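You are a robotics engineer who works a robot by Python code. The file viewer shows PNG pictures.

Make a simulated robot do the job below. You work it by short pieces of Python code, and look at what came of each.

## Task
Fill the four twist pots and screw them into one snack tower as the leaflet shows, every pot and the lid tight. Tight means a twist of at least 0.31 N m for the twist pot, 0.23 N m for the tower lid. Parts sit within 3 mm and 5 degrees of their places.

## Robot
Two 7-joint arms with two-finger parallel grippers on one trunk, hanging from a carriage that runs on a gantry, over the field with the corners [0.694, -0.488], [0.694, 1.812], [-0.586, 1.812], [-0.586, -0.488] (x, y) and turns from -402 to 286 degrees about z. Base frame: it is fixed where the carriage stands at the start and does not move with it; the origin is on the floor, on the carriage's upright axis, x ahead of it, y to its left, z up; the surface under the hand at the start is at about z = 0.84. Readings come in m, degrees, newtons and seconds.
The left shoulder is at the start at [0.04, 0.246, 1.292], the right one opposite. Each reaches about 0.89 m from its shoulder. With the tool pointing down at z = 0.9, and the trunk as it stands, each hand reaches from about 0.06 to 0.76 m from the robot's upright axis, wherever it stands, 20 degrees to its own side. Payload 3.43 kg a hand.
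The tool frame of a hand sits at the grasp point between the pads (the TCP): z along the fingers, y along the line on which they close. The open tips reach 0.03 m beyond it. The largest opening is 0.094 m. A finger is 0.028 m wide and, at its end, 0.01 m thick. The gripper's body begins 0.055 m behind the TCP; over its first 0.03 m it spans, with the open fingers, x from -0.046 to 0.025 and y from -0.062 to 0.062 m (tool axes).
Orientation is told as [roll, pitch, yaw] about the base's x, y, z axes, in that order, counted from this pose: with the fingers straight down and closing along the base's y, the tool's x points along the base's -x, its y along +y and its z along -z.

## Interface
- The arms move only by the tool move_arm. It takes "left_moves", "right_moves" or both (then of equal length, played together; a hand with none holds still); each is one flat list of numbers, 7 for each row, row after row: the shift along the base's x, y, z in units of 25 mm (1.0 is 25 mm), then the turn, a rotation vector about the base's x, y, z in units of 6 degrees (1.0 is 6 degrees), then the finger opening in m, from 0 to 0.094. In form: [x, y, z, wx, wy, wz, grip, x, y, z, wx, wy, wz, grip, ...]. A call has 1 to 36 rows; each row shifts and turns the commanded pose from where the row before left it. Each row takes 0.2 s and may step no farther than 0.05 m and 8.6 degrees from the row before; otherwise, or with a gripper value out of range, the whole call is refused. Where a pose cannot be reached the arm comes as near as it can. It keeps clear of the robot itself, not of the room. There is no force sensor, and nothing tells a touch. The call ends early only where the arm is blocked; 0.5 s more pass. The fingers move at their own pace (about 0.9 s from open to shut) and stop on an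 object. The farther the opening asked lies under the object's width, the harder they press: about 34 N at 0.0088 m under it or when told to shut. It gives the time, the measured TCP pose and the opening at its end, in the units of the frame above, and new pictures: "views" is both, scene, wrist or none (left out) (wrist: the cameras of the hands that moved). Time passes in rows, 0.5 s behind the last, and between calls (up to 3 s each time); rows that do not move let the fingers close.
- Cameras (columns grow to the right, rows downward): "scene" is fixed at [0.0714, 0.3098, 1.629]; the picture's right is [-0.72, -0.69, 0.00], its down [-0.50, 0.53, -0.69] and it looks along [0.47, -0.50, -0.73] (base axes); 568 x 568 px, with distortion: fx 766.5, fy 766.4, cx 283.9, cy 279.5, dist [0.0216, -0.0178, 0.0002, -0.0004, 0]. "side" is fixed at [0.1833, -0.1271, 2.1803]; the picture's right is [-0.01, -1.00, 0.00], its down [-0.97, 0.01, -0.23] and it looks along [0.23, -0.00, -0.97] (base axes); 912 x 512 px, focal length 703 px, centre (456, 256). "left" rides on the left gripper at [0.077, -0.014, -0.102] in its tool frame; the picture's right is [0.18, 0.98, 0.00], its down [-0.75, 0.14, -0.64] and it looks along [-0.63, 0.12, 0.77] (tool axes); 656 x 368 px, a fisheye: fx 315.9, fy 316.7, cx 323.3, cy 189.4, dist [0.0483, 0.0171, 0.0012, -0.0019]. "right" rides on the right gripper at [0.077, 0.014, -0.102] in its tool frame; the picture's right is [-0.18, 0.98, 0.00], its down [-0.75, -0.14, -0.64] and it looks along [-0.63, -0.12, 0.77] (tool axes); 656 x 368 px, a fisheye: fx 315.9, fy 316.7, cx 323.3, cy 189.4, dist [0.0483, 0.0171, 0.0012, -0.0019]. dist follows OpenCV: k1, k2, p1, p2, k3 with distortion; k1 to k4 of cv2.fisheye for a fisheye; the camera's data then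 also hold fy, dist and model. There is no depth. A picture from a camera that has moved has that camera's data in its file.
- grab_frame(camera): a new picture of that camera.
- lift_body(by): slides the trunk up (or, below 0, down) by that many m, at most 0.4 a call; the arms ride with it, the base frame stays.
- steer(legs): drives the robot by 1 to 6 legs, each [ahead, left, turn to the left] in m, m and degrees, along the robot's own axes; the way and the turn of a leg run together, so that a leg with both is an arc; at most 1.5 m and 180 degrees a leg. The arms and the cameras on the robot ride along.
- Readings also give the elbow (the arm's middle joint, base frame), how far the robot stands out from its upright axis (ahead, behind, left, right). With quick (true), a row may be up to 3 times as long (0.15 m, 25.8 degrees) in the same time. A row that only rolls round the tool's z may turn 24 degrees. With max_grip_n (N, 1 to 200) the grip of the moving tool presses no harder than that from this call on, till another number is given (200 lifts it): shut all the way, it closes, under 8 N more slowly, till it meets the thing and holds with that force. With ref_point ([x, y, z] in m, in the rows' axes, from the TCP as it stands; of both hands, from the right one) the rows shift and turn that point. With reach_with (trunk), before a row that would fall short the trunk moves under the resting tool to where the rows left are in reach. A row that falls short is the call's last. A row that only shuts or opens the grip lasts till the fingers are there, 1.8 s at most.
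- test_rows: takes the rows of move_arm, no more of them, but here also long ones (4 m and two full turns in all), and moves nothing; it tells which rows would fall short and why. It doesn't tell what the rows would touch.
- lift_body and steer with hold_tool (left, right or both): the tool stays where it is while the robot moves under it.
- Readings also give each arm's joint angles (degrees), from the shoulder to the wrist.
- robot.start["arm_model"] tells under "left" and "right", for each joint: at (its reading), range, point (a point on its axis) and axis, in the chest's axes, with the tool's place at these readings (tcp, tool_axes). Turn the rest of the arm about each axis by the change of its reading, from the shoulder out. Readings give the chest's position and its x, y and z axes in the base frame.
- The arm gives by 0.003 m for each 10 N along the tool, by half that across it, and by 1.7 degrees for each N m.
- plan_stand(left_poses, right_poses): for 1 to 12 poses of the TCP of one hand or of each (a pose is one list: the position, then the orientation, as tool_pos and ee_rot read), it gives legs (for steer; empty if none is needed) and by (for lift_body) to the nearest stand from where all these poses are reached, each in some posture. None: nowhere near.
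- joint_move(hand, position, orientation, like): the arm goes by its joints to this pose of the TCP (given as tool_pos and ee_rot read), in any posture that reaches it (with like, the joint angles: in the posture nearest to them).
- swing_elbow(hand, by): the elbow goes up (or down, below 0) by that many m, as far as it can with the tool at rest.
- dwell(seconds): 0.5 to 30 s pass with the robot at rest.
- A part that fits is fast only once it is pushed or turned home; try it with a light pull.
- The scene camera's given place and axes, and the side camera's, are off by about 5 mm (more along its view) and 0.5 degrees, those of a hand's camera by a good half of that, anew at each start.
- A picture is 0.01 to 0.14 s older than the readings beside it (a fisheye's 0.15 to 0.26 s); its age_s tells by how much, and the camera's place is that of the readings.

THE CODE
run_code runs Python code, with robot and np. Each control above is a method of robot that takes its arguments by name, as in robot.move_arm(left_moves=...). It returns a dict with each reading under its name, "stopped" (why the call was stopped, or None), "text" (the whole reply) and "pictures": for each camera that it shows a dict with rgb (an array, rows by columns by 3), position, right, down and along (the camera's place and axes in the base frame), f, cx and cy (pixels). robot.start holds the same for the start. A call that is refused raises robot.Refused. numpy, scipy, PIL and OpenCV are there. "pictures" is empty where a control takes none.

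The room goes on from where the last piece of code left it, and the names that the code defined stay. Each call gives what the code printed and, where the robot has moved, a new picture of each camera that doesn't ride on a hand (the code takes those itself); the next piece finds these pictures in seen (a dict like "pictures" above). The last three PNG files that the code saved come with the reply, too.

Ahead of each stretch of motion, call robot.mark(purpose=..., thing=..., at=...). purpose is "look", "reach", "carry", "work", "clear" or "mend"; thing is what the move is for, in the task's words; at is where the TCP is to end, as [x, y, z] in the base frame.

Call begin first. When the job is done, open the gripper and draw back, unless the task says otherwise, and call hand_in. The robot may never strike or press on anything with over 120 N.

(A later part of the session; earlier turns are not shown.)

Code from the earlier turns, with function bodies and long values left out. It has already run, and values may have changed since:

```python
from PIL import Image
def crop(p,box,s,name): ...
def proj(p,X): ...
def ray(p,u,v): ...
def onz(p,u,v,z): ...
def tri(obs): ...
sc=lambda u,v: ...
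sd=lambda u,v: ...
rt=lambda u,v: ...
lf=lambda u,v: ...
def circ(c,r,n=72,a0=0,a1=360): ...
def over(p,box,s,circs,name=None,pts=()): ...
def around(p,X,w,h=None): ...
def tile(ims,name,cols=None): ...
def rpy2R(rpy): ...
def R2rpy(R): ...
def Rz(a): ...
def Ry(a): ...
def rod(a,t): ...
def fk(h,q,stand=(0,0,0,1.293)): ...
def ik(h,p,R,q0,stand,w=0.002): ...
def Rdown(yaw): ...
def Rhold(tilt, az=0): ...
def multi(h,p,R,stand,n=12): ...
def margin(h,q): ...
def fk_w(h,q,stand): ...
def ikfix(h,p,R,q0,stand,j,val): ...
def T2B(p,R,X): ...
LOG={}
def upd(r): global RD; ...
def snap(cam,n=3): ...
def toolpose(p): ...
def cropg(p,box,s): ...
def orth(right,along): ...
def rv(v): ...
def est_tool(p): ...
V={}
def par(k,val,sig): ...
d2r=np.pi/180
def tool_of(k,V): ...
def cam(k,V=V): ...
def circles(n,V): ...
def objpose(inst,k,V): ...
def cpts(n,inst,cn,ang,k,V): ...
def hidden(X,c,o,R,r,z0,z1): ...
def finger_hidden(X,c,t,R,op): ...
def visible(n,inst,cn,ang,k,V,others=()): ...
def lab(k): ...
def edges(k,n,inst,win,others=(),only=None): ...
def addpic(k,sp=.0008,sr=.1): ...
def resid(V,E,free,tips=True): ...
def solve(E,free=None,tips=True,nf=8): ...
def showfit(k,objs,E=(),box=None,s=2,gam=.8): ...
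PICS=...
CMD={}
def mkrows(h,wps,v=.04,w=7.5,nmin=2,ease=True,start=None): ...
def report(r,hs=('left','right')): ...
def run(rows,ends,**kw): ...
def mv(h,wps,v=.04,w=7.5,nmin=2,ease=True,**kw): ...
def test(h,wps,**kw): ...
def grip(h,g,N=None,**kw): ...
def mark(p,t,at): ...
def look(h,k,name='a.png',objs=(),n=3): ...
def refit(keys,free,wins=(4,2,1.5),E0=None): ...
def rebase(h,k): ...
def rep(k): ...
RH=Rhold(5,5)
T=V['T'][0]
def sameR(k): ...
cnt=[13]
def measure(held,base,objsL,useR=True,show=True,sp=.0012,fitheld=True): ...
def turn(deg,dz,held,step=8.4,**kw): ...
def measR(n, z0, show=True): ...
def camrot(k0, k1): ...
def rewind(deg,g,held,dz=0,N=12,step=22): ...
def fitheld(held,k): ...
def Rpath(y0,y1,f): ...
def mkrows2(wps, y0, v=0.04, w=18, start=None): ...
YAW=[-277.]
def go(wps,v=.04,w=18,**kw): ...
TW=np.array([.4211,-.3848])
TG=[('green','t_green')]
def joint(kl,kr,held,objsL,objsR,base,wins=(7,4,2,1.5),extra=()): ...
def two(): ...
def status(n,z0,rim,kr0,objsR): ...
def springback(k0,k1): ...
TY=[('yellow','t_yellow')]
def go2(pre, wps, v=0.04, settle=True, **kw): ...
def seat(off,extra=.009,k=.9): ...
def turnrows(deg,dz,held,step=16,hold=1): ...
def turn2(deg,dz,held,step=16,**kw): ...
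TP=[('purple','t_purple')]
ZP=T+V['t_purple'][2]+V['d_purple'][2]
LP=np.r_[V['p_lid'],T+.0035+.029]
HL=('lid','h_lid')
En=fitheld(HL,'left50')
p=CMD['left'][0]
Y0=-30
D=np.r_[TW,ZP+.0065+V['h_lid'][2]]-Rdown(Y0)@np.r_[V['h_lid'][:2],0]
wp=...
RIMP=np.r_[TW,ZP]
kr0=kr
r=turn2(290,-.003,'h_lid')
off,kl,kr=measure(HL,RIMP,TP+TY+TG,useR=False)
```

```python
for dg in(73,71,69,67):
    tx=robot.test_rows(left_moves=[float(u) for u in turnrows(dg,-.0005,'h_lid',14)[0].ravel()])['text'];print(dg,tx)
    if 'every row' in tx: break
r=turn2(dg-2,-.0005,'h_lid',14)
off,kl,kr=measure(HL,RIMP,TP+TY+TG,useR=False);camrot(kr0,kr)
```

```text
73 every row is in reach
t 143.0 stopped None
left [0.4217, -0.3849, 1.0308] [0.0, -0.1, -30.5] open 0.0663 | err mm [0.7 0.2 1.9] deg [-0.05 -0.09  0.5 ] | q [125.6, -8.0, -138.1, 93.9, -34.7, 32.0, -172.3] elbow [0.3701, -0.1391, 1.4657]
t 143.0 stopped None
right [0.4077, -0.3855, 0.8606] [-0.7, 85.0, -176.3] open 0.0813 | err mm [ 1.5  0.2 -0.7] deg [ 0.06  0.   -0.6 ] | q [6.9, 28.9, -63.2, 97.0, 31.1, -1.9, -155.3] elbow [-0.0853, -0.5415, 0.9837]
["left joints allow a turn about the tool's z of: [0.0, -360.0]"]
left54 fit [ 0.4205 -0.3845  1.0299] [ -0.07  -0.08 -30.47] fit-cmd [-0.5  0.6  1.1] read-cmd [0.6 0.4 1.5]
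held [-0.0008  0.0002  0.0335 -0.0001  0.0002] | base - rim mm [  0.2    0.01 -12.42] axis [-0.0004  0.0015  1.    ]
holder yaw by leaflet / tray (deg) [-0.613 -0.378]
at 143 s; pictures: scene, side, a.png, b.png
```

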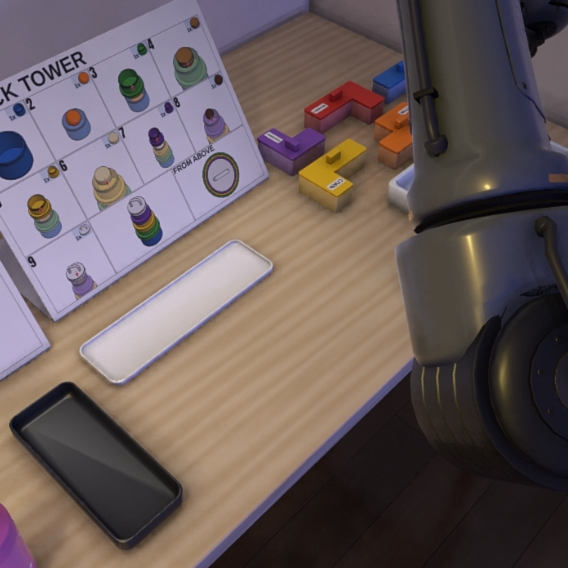

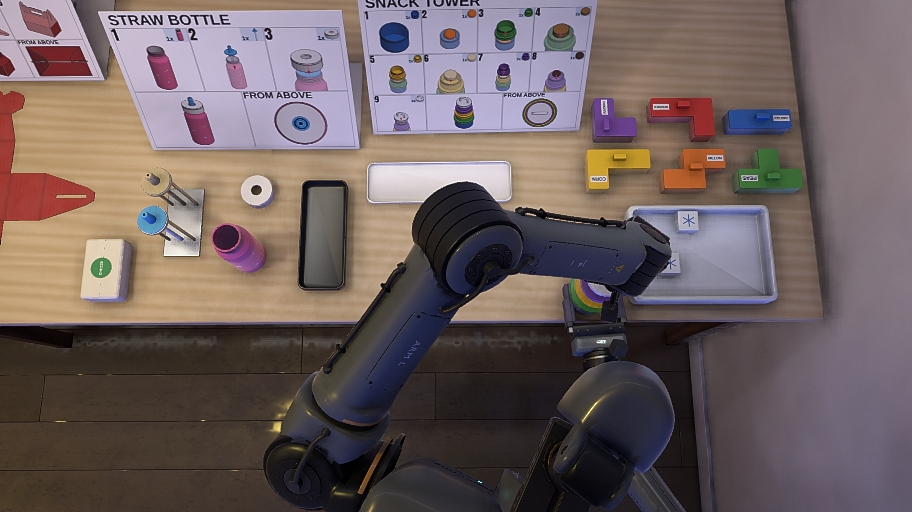

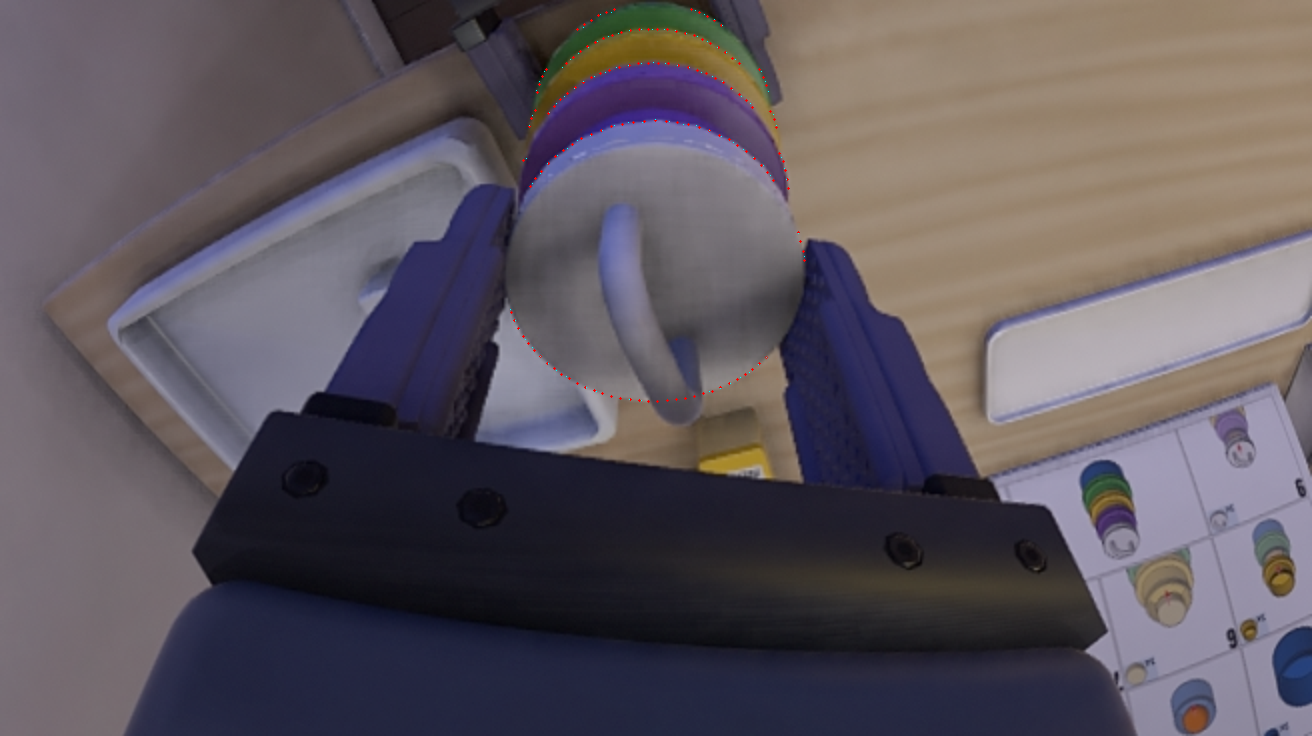

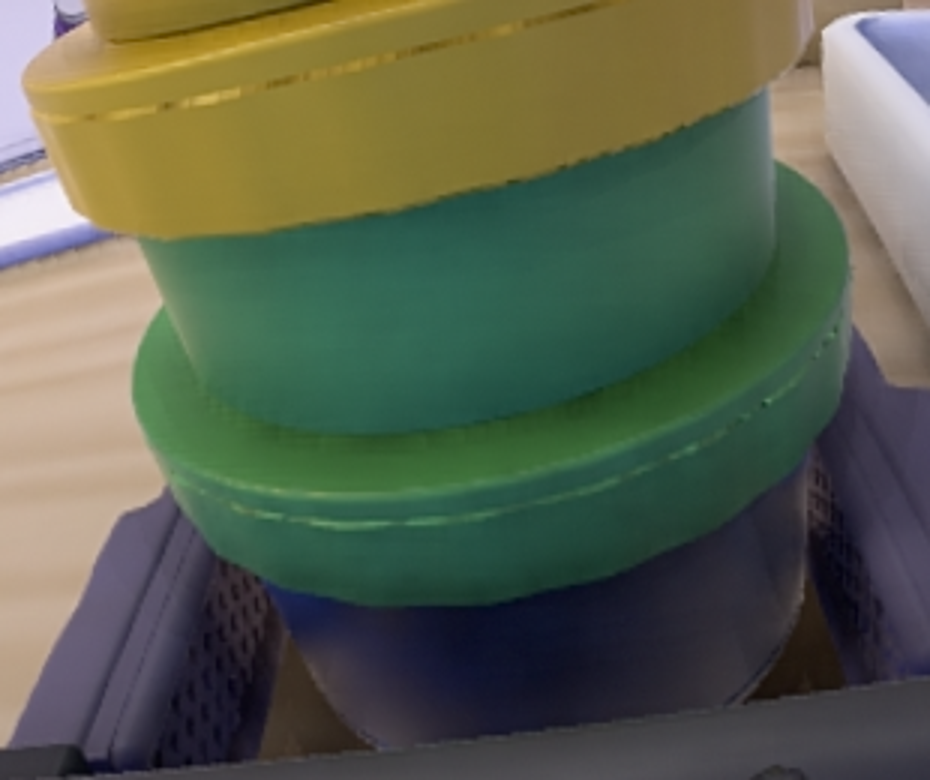

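```python
r=rewind(66,.079,'h_lid',dz=.001,N=13);YAW[0]+=66;report(r,['right'])
kl,kr=two();kr0=kr;kl0=kl;fitheld(HL,kl)
r=turn2(26,-.0003,'h_lid',8)
kl,kr=two();camrot(kr0,kr);fitheld(HL,kl);krT=kr
tile([showfit(kl0,[],[],(200,0,460,230),3),showfit(kl,[],[],(200,0,460,230),3)],'a.png');showfit(kr,[]).save('b.png')
```

```text
t 146.0 stopped None
left [0.4208, -0.3856, 1.0294] [0.2, 0.1, 34.9] open 0.0658 | err mm [-1.  -0.3 -0.5] deg [ 0.11  0.2  -0.1 ] | q [117.9, -2.3, -127.2, 91.1, -51.1, 27.4, -115.8] elbow [0.4053, -0.1232, 1.4329]
t 146.0 stopped None
right [0.4072, -0.3856, 0.8609] [-2.5, 84.8, -177.7] open 0.0813 | err mm [ 1.   0.1 -0.4] deg [ 0.21  0.21 -0.21] | q [7.2, 29.4, -63.2, 97.2, 30.4, -1.8, -154.8] elbow [-0.0857, -0.5505, 0.9861]
h_lid [-0.0014  0.0002  0.0326  0.     -0.0007]
t 147.7 stopped None
left [0.4203, -0.3841, 1.031] [0.1, -0.2, 9.9] open 0.0657 | err mm [-1.2  0.7  1.4] deg [ 0.13 -0.18  0.9 ] | q [120.8, -4.1, -131.1, 92.4, -45.7, 28.9, -137.6] elbow [0.3935, -0.1263, 1.4464]
t 147.7 stopped None
right [0.4071, -0.3856, 0.8607] [-0.5, 84.9, -176.5] open 0.0813 | err mm [ 0.9  0.1 -0.6] deg [ 0.04  0.1  -1.  ] | q [6.8, 28.9, -63.2, 97.1, 31.3, -2.1, -155.5] elbow [-0.0824, -0.5498, 0.9863]
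["left joints allow a turn about the tool's z of: [40.0, -320.0]"]
holder yaw by leaflet / tray (deg) [-0.728 -0.638]
h_lid [-0.0006  0.0002  0.0329  0.0009 -0.0003]
at 148 s; pictures: scene, side, a.png, b.png
```

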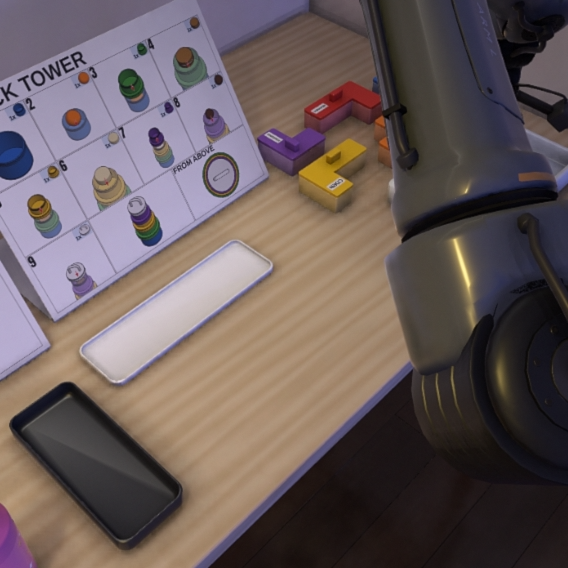

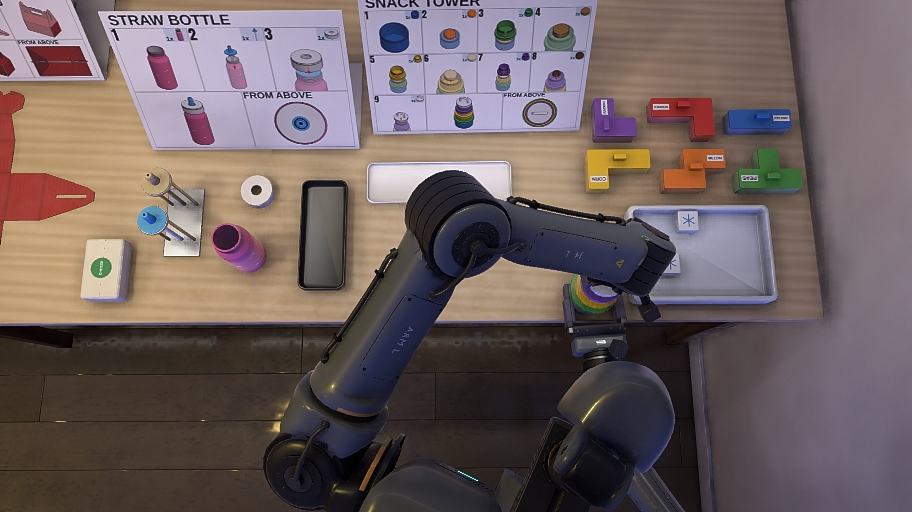

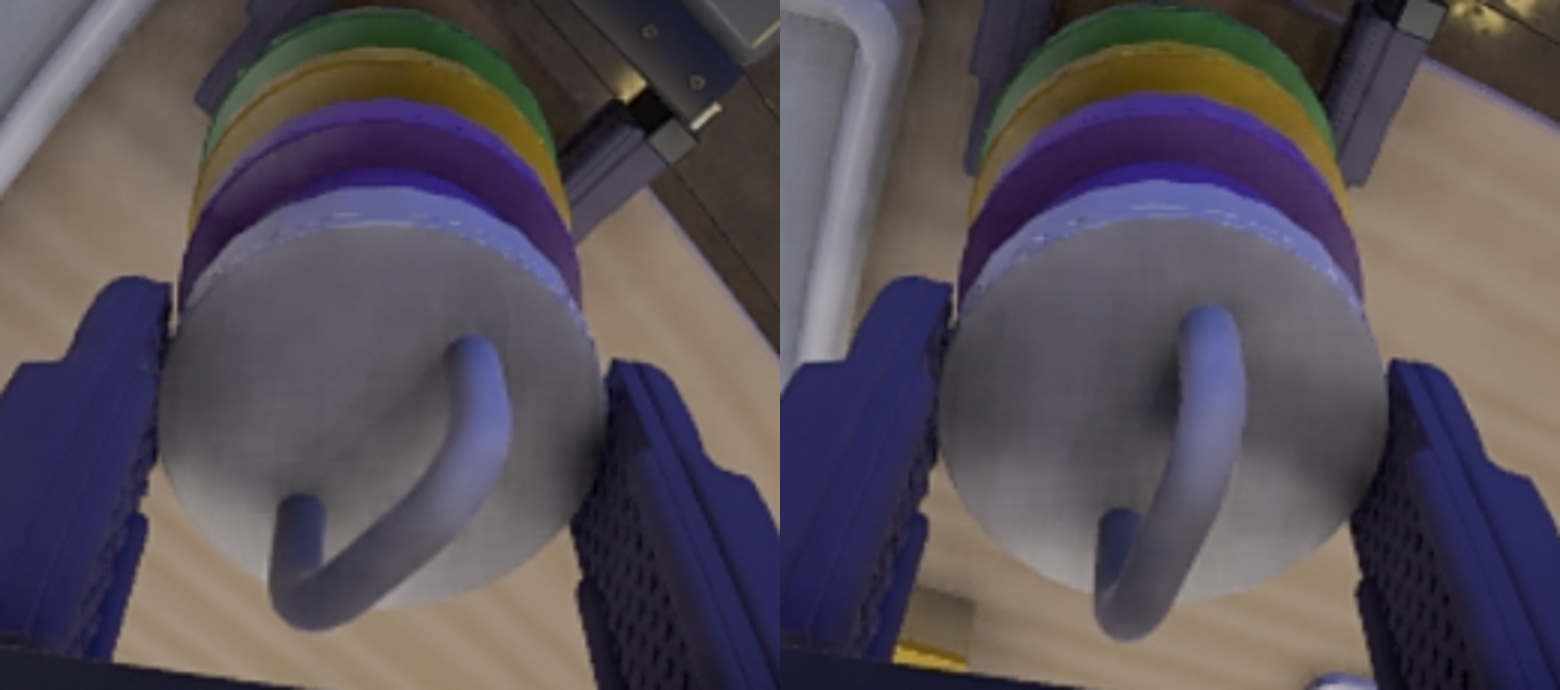

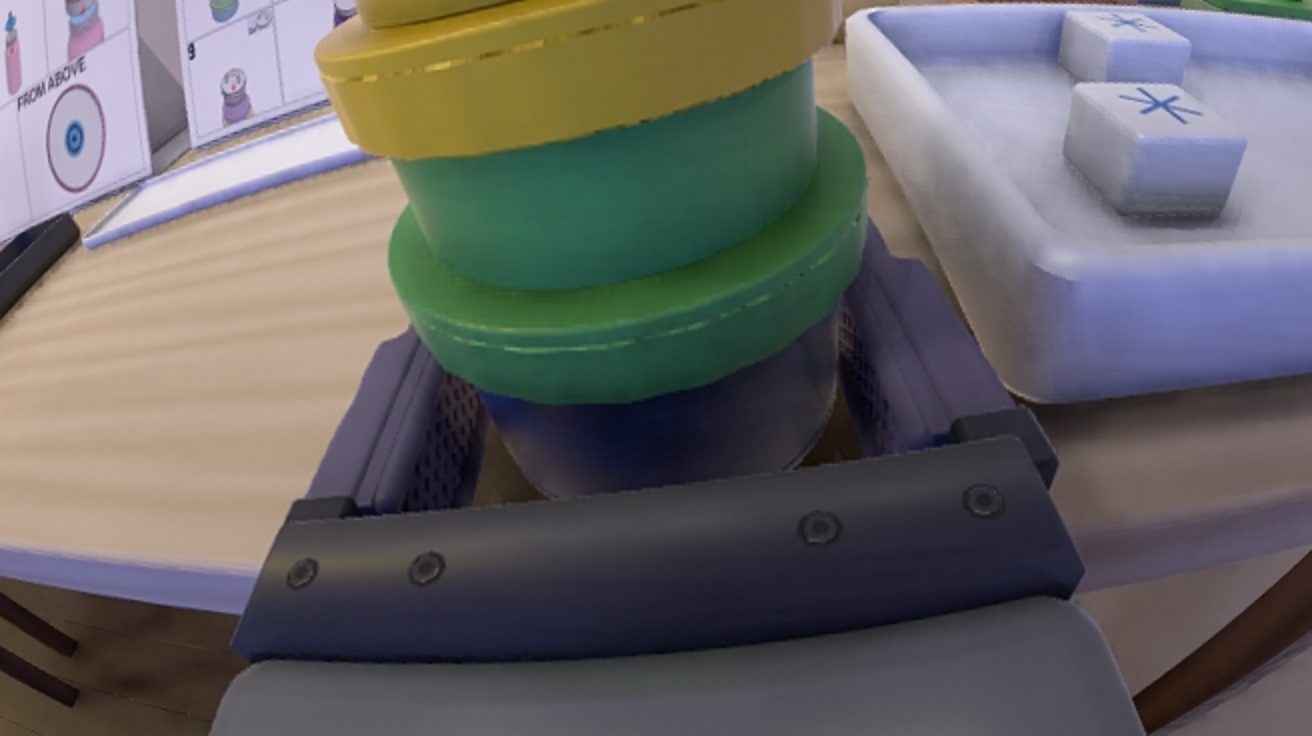

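```python
RB=CMD['right'][0]-Rz(5)@[.125,0,-.03]
mark('clear','blue twist pot',RB)
r=grip('right',.094);report(r,['left'])
kl,kr=two();camrot(krT,kr)
pr=CMD['right'][0]
r=mv('right',[(pr-Rz(5)@[.06,0,-.002],RH,.094,.022),(RB,RH,.094,.03)])
look('right','right60',None);look('left','left60',None);showfit('right60',[]).save('b.png');showfit('left60',[]).save('a.png')
p=CMD['left'][0];HOME=np.r_[V['p_blue'],p[2]];y=YAW[0]
wpT=[(p+[.002,.003,.018],y,0,.008),((p+HOME)/2+[0,0,.024],y+8,0,.026),(HOME+[-.002,-.003,.016],y+15,0,.026),(HOME+[0,0,-.0005],y+15,0,.006)]
rows,end,Z=mkrows2(wpT,y,w=8);print(Z);print(robot.test_rows(left_moves=[float(u) for u in rows.ravel()])['text'])
```

```text
t 148.6 stopped None
right [0.4074, -0.3853, 0.8615] [-0.5, 85.0, -175.8] open 0.0942 | err mm [1.2 0.4 0.2] deg [ 0.04  0.   -0.3 ] | q [7.1, 29.2, -63.3, 97.2, 30.6, -1.8, -155.1] elbow [-0.0869, -0.5498, 0.9881]
t 148.6 stopped None
left [0.4201, -0.3843, 1.031] [0.1, -0.2, 9.0] open 0.0657 | err mm [-1.4  0.5  1.4] deg [ 0.13 -0.18  0.  ] | q [120.9, -4.2, -131.2, 92.4, -45.5, 29.0, -138.4] elbow [0.393, -0.13, 1.4466]
holder yaw by leaflet / tray (deg) [0.501 0.712]
t 150.5 stopped None
right [0.2824, -0.3965, 0.8921] [-0.5, 84.9, -175.5] open 0.0942 | err mm [0.8 0.1 0.8] deg [ 0.04  0.1  -0.  ] | q [-6.0, 45.2, -65.2, 116.1, 39.1, 1.2, -159.4] elbow [-0.1758, -0.5938, 1.0327]
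[[   0.4215   -0.3848    1.0296 -351.    ]
 [   0.4216   -0.3847    1.0331 -351.    ]
 [   0.4221   -0.3839    1.0406 -351.    ]
 [   0.4233   -0.3821    1.047  -351.    ]
 [   0.4281   -0.3737    1.0496 -350.3802]
 [   0.4403   -0.3518    1.0516 -348.4236]
 [   0.456    -0.3234    1.0529 -345.8628]
 [   0.4712   -0.2959    1.0535 -343.4592]
 [   0.4851   -0.2708    1.0532 -341.4255]
 [   0.5011   -0.2419    1.0517 -339.1551]
 [   0.5155   -0.2159    1.0493 -337.178 ]
 [   0.5241   -0.2005    1.0465 -336.0742]
 [   0.5258   -0.1978    1.0428 -336.    ]
 [   0.5267   -0.1965    1.0372 -336.    ]
 [   0.527    -0.196     1.0316 -336.    ]
 [   0.527    -0.196     1.0291 -336.    ]]
every row is in reach
at 150 s; pictures: scene, side, b.png, a.png
```

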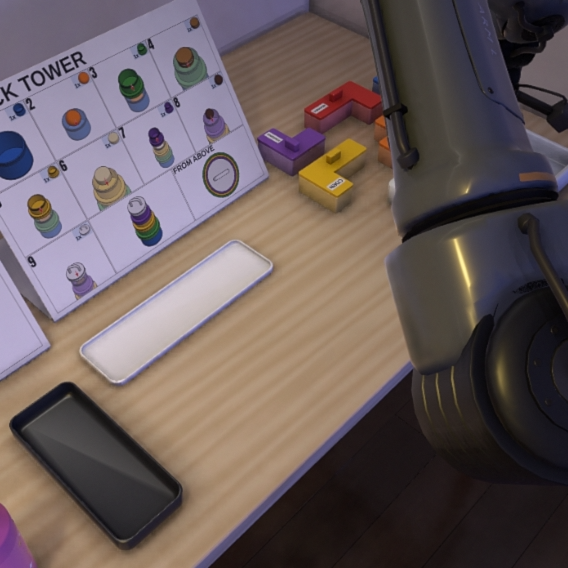

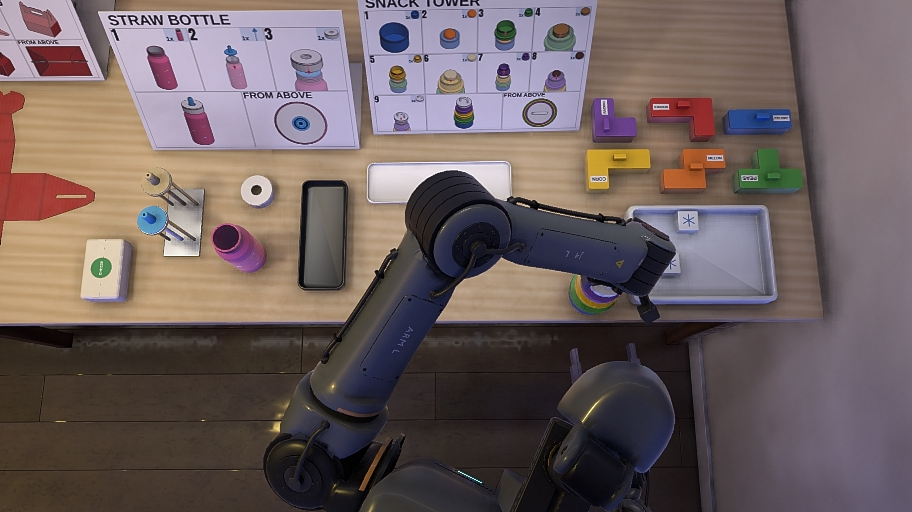

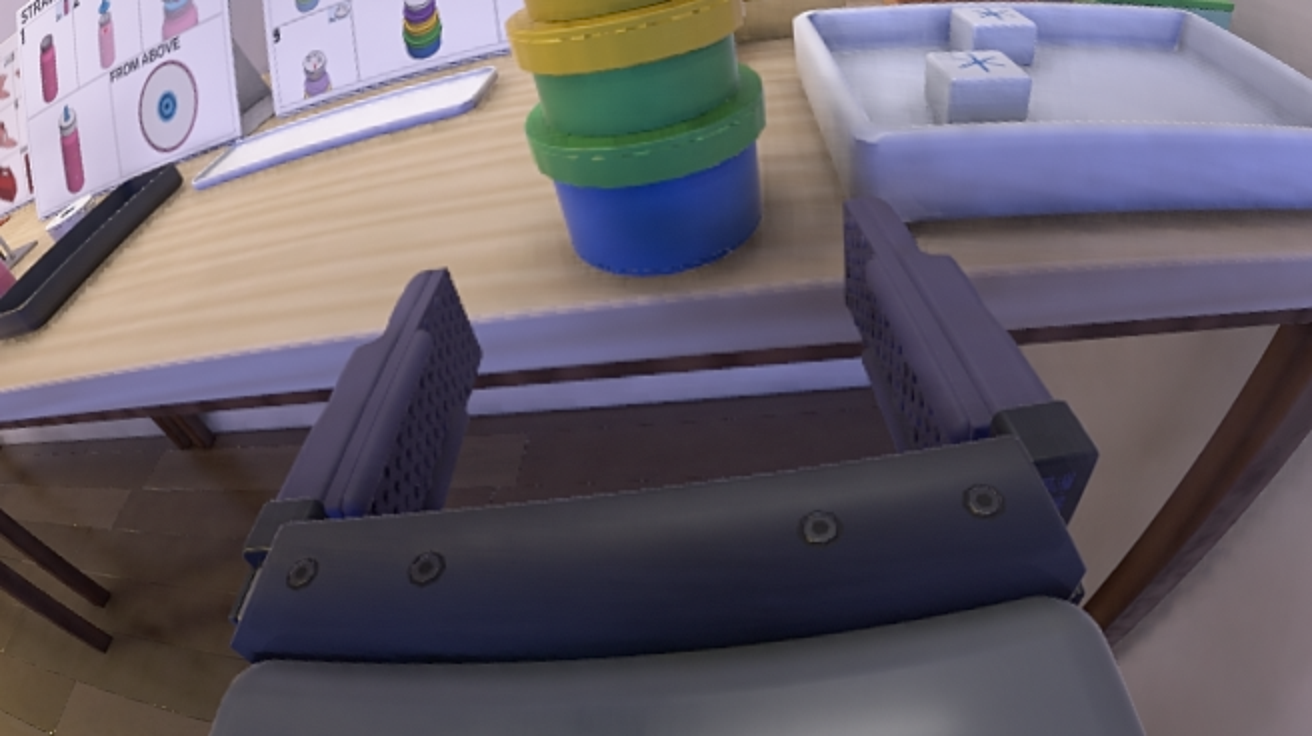

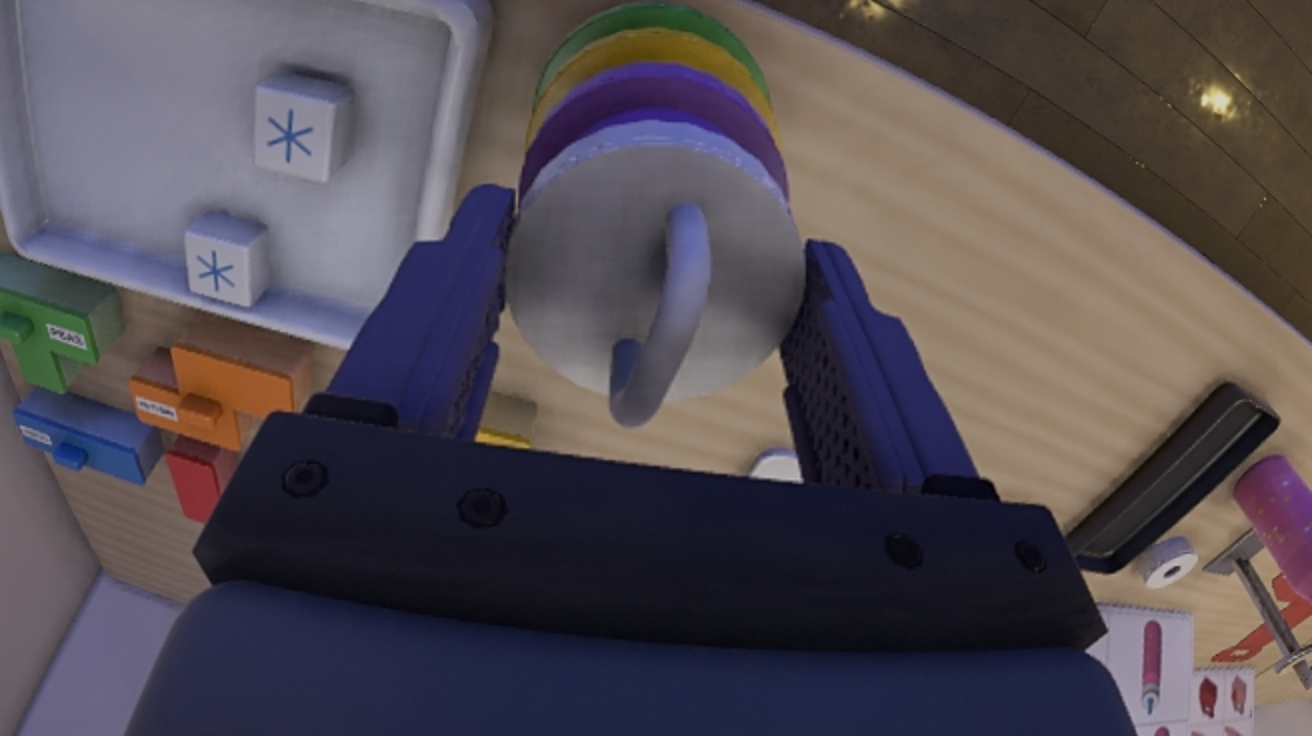

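```python
mark('carry','snack tower',HOME)
d=[[0,0,0],[0,0,0],[0,0,.003],[.0005,.001,.007],[.0015,.002,.008]]
r=run({'left':[np.r_[np.array(x)/.025,0,0,0,0] for x in d]},{'left':[p+[.002,.003,.018],CMD['left'][1],0]},max_grip_n=25)
look('right','right61',None);look('left','left61',None)
tile([showfit('right60',[],[],(220,0,430,170),3),showfit('right61',[],[],(220,0,430,170),3)],'b.png');tile([showfit('left60',[],[],(200,0,460,230),3),showfit('left61',[],[],(200,0,460,230),3)],'a.png')
```

```text
t 151.7 stopped None
left [0.4236, -0.3816, 1.0472] [0.0, -0.2, 9.0] open 0.0657 | err mm [ 0.1  0.2 -0.4] deg [ 0.03 -0.2   0.  ] | q [122.9, -3.2, -130.5, 93.1, -46.1, 30.6, -138.8] elbow [0.3895, -0.1213, 1.4571]
at 152 s; pictures: scene, side, b.png, a.png
```

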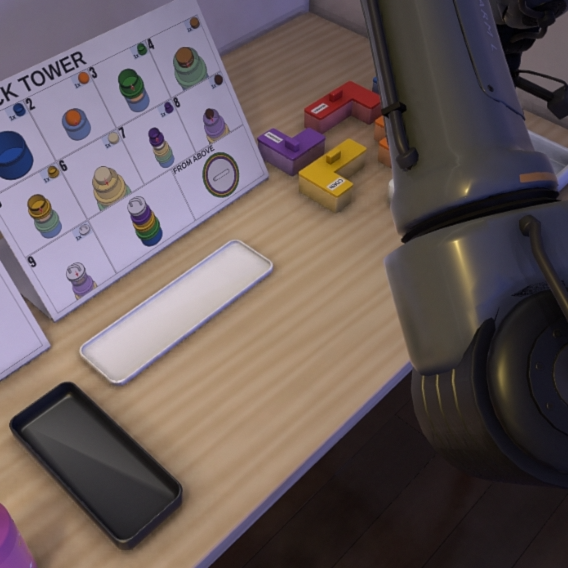

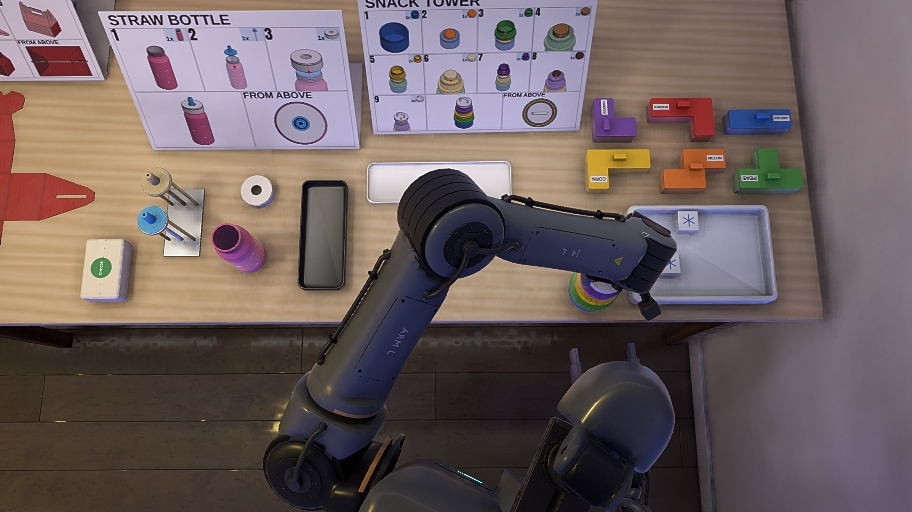

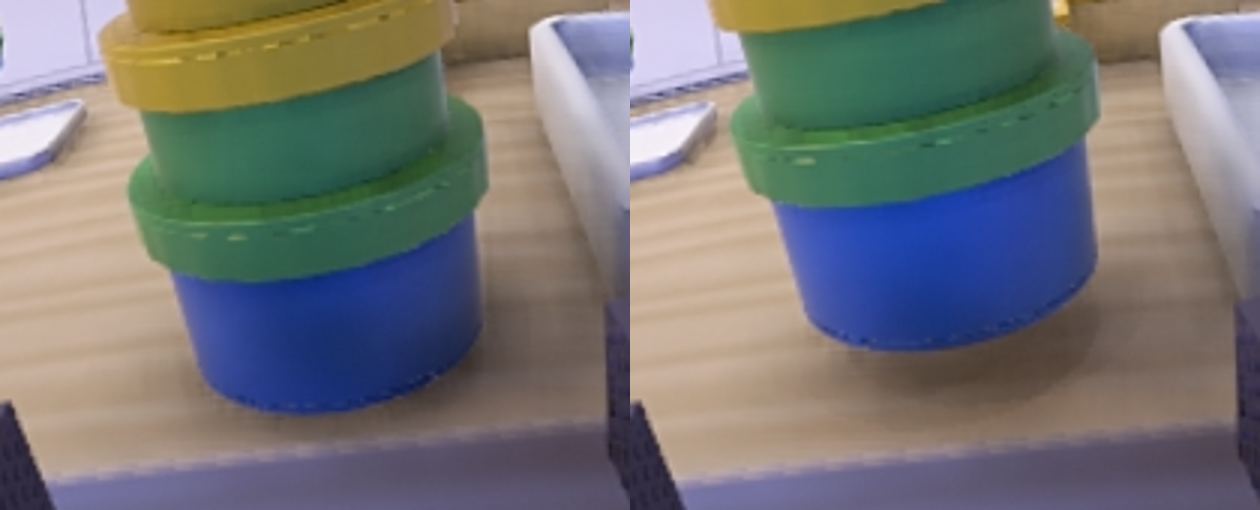

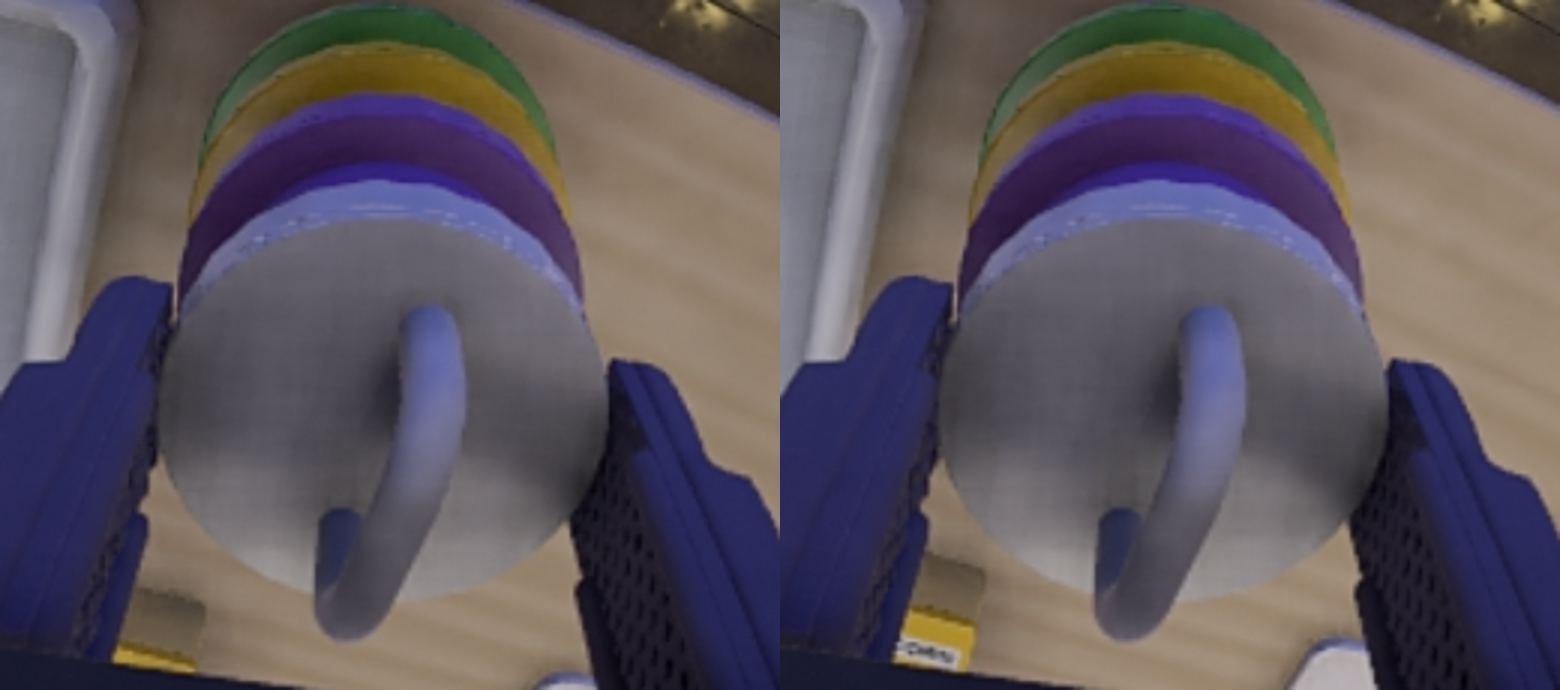

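```python
r=go2((0,0),wpT[1:])
look('right','right62',None);look('left','left62',None);showfit('right62',[],[],(100,0,400,170),4).save('b.png');showfit('left62',[]).save('a.png')
```

```text
t 154.9 stopped None
left [0.5254, -0.1964, 1.0296] [0.1, -0.2, 23.9] open 0.0657 | err mm [-1.6 -0.4  0.5] deg [ 0.17 -0.14 -0.1 ] | q [119.5, 29.4, -131.6, 105.2, -58.8, 18.0, -149.1] elbow [0.4565, 0.0567, 1.4237]
rise in roll 0 rows 14
at 155 s; pictures: scene, side, b.png, a.png
```

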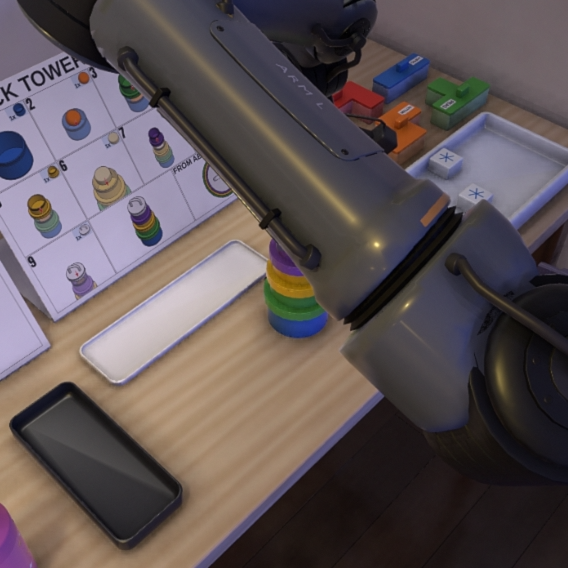

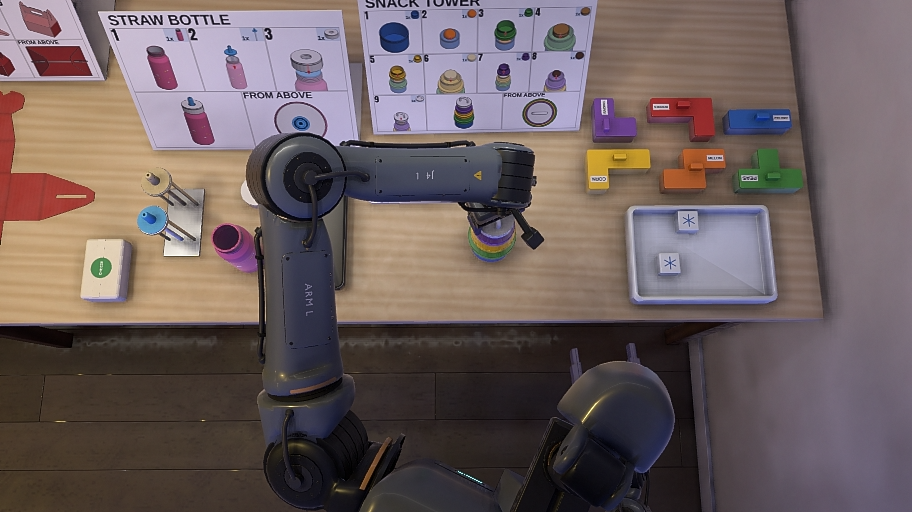

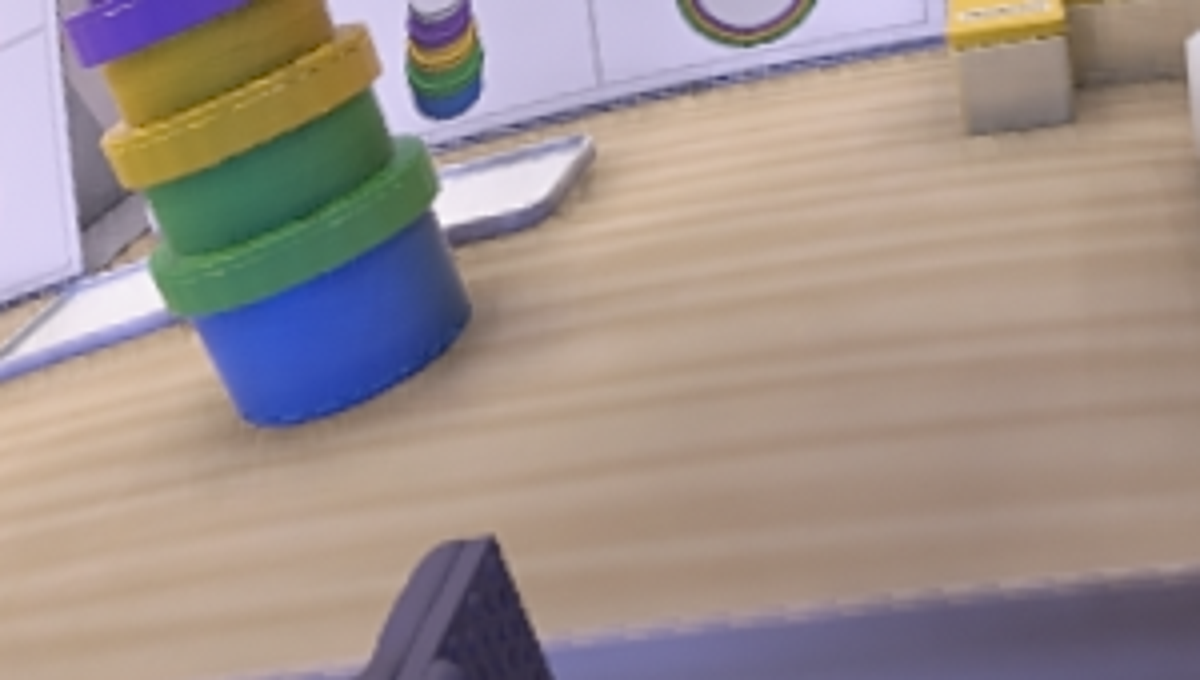

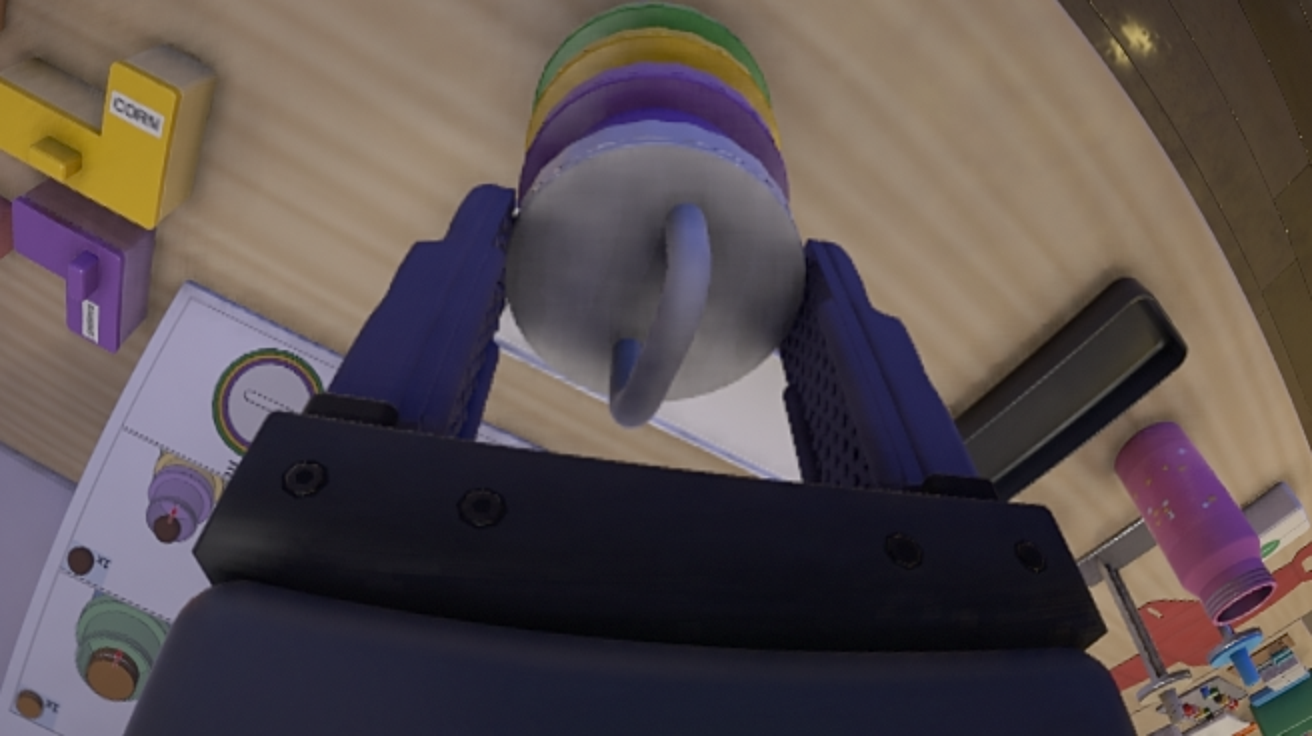

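```python
p=CMD['left'][0];y=YAW[0];END=np.array([.51,-.32,1.16])
mark('clear','snack tower',END)
r=grip('left',.094)
r=go2((0,0),[(p+[0,0,.055],y,.094,.022),(p+[-.003,-.025,.10],y,.094,.03),(END,y,.094,.035)])
for c in('scene','side','right'): LOG[c+'70']=snap(c,4);addpic(c+'70')
for n,z in(('blue',0),('green',V['t_green'][2]),('yellow',V['t_yellow'][2]),('purple',V['t_purple'][2]),('lid',ZP-T-.0115)): par('f_'+n,[.526,-.196,z],[.003,.003,.002])
FO=[(n,'f_'+n) for n in('blue','green','yellow','purple','lid')];PICS['scene70']=PICS['side70']=FO
En,SD=refit(['scene70','side70'],[i for n,i in FO],wins=(2.5,1.5))
for n,i in FO: print(n,V[i],SD[i])
tile([showfit('scene70',[],[],(230,150,370,350),5),showfit('scene70',FO,[],(230,150,370,350),5)],'a.png')
d=np.abs(LOG['side70']['avg']-LOG['side1']['avg']).mean(2);Image.fromarray(np.clip(d*3,0,255).astype(np.uint8)).save('b.png')
```

```text
t 155.9 stopped None
left [0.5254, -0.1965, 1.0296] [0.1, -0.2, 23.9] open 0.094 | err mm [-1.6 -0.5  0.5] deg [ 0.17 -0.14 -0.1 ] | q [119.5, 29.5, -131.6, 105.2, -58.8, 18.0, -149.1] elbow [0.4565, 0.0567, 1.4237]
t 158.2 stopped None
left [0.509, -0.3211, 1.1591] [0.2, -0.1, 23.9] open 0.094 | err mm [-1.  -1.1 -0.9] deg [ 0.22 -0.01 -0.1 ] | q [126.3, 11.1, -122.0, 87.0, -68.4, 36.7, -147.7] elbow [0.4144, -0.0462, 1.4749]
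rise in roll 0 rows 10
blue [ 0.5259 -0.1957  0.0012] [0.0008 0.0009 0.0015]
green [ 0.5268 -0.1959  0.0415] [0.0005 0.0005 0.0008]
yellow [ 0.5261 -0.1955  0.0807] [0.0004 0.0005 0.0008]
purple [ 0.5259 -0.1957  0.1163] [0.0004 0.0004 0.0007]
lid [ 0.526  -0.1955  0.1573] [0.0005 0.0005 0.0007]
at 158 s; pictures: scene, side, a.png, b.png
```

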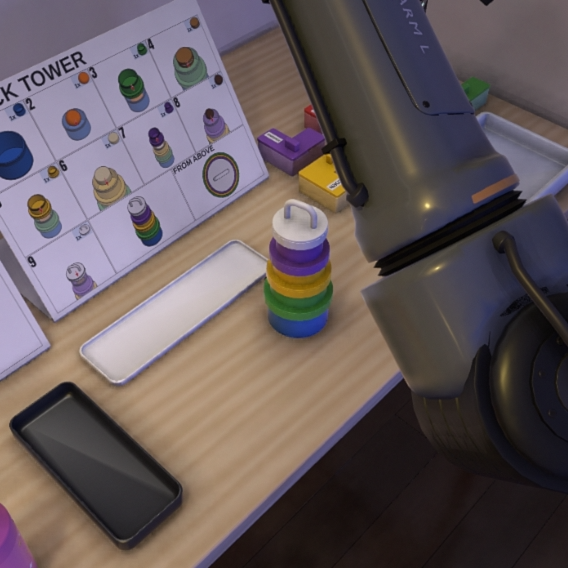

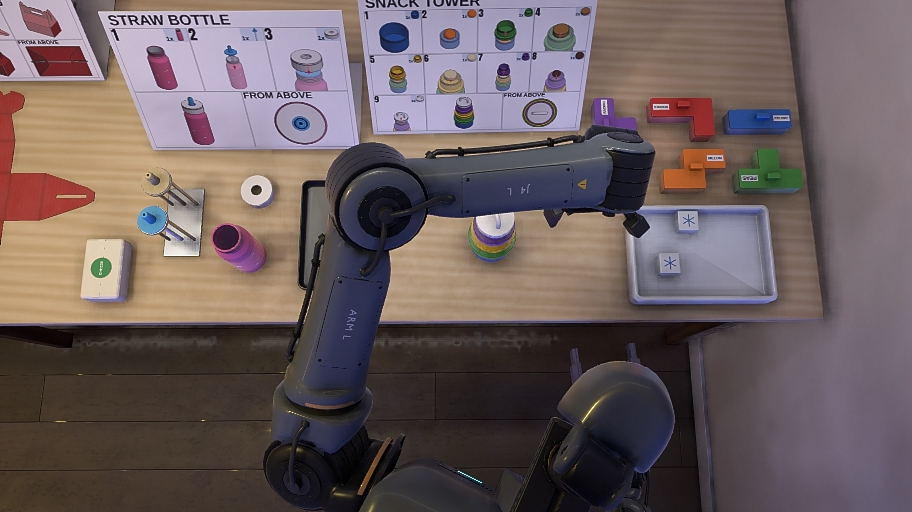

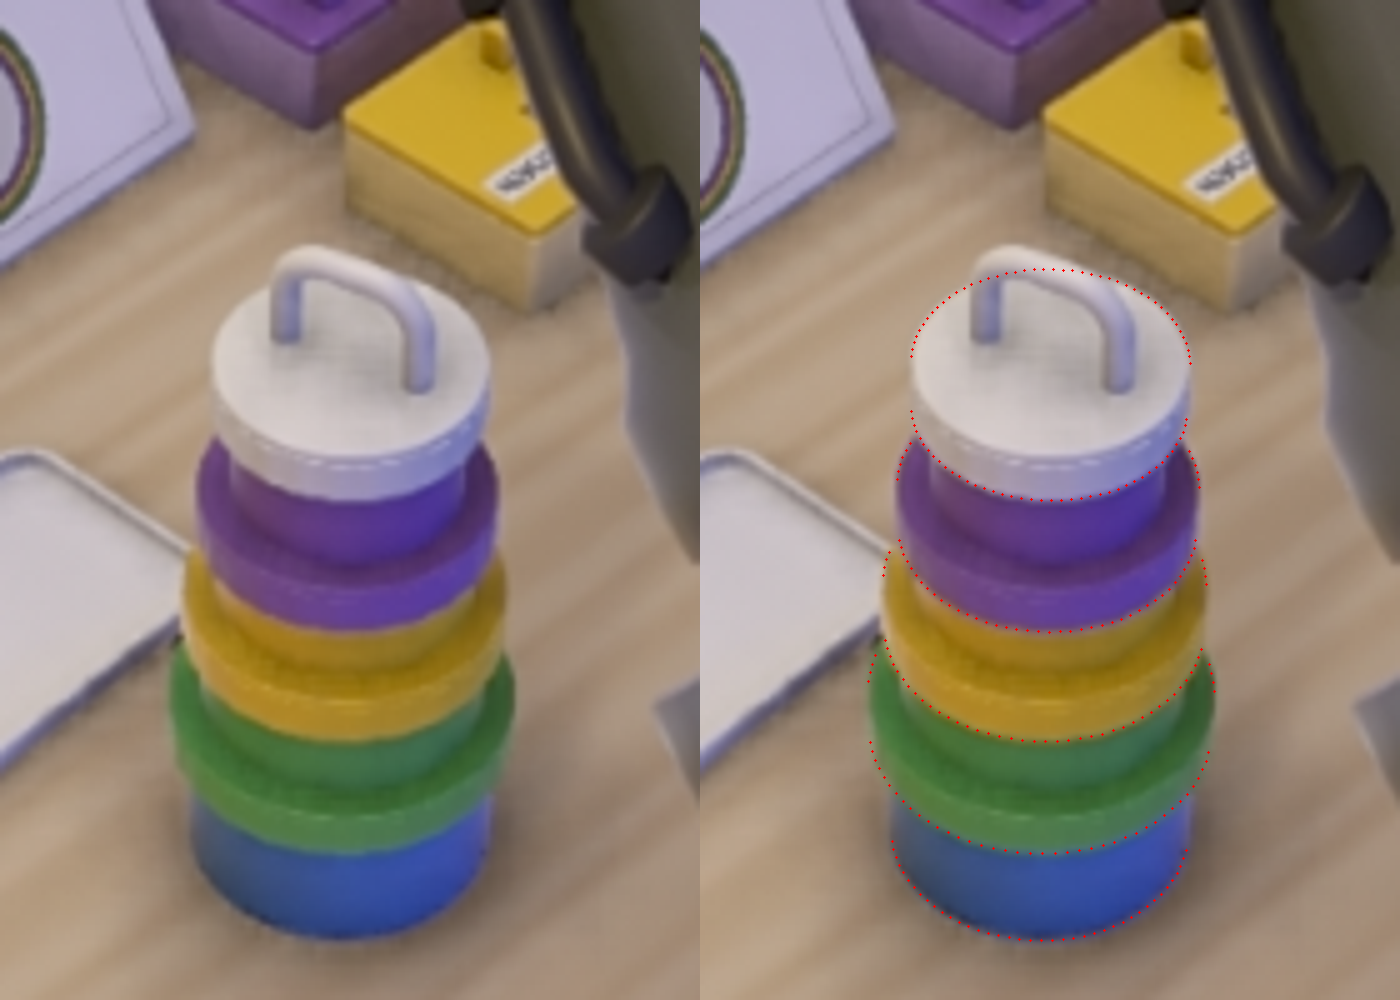

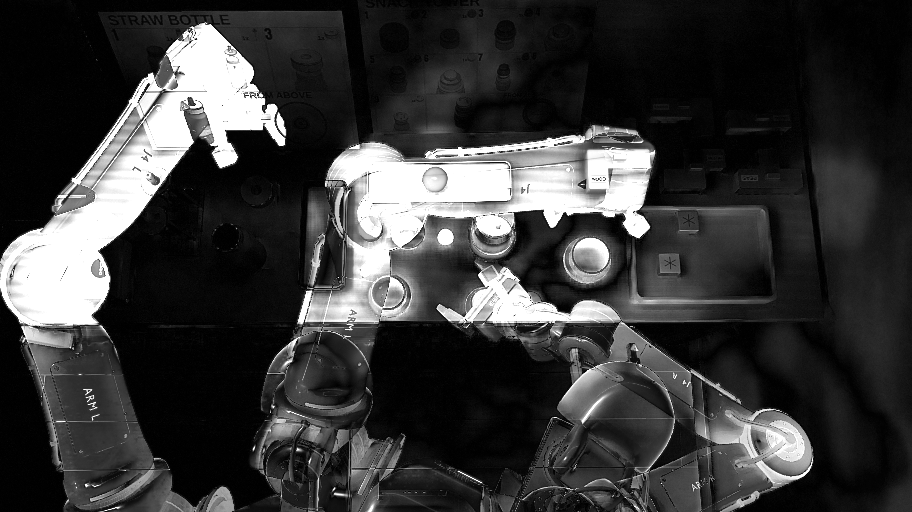

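Request:
hand_in()

```text
Handed in.
```

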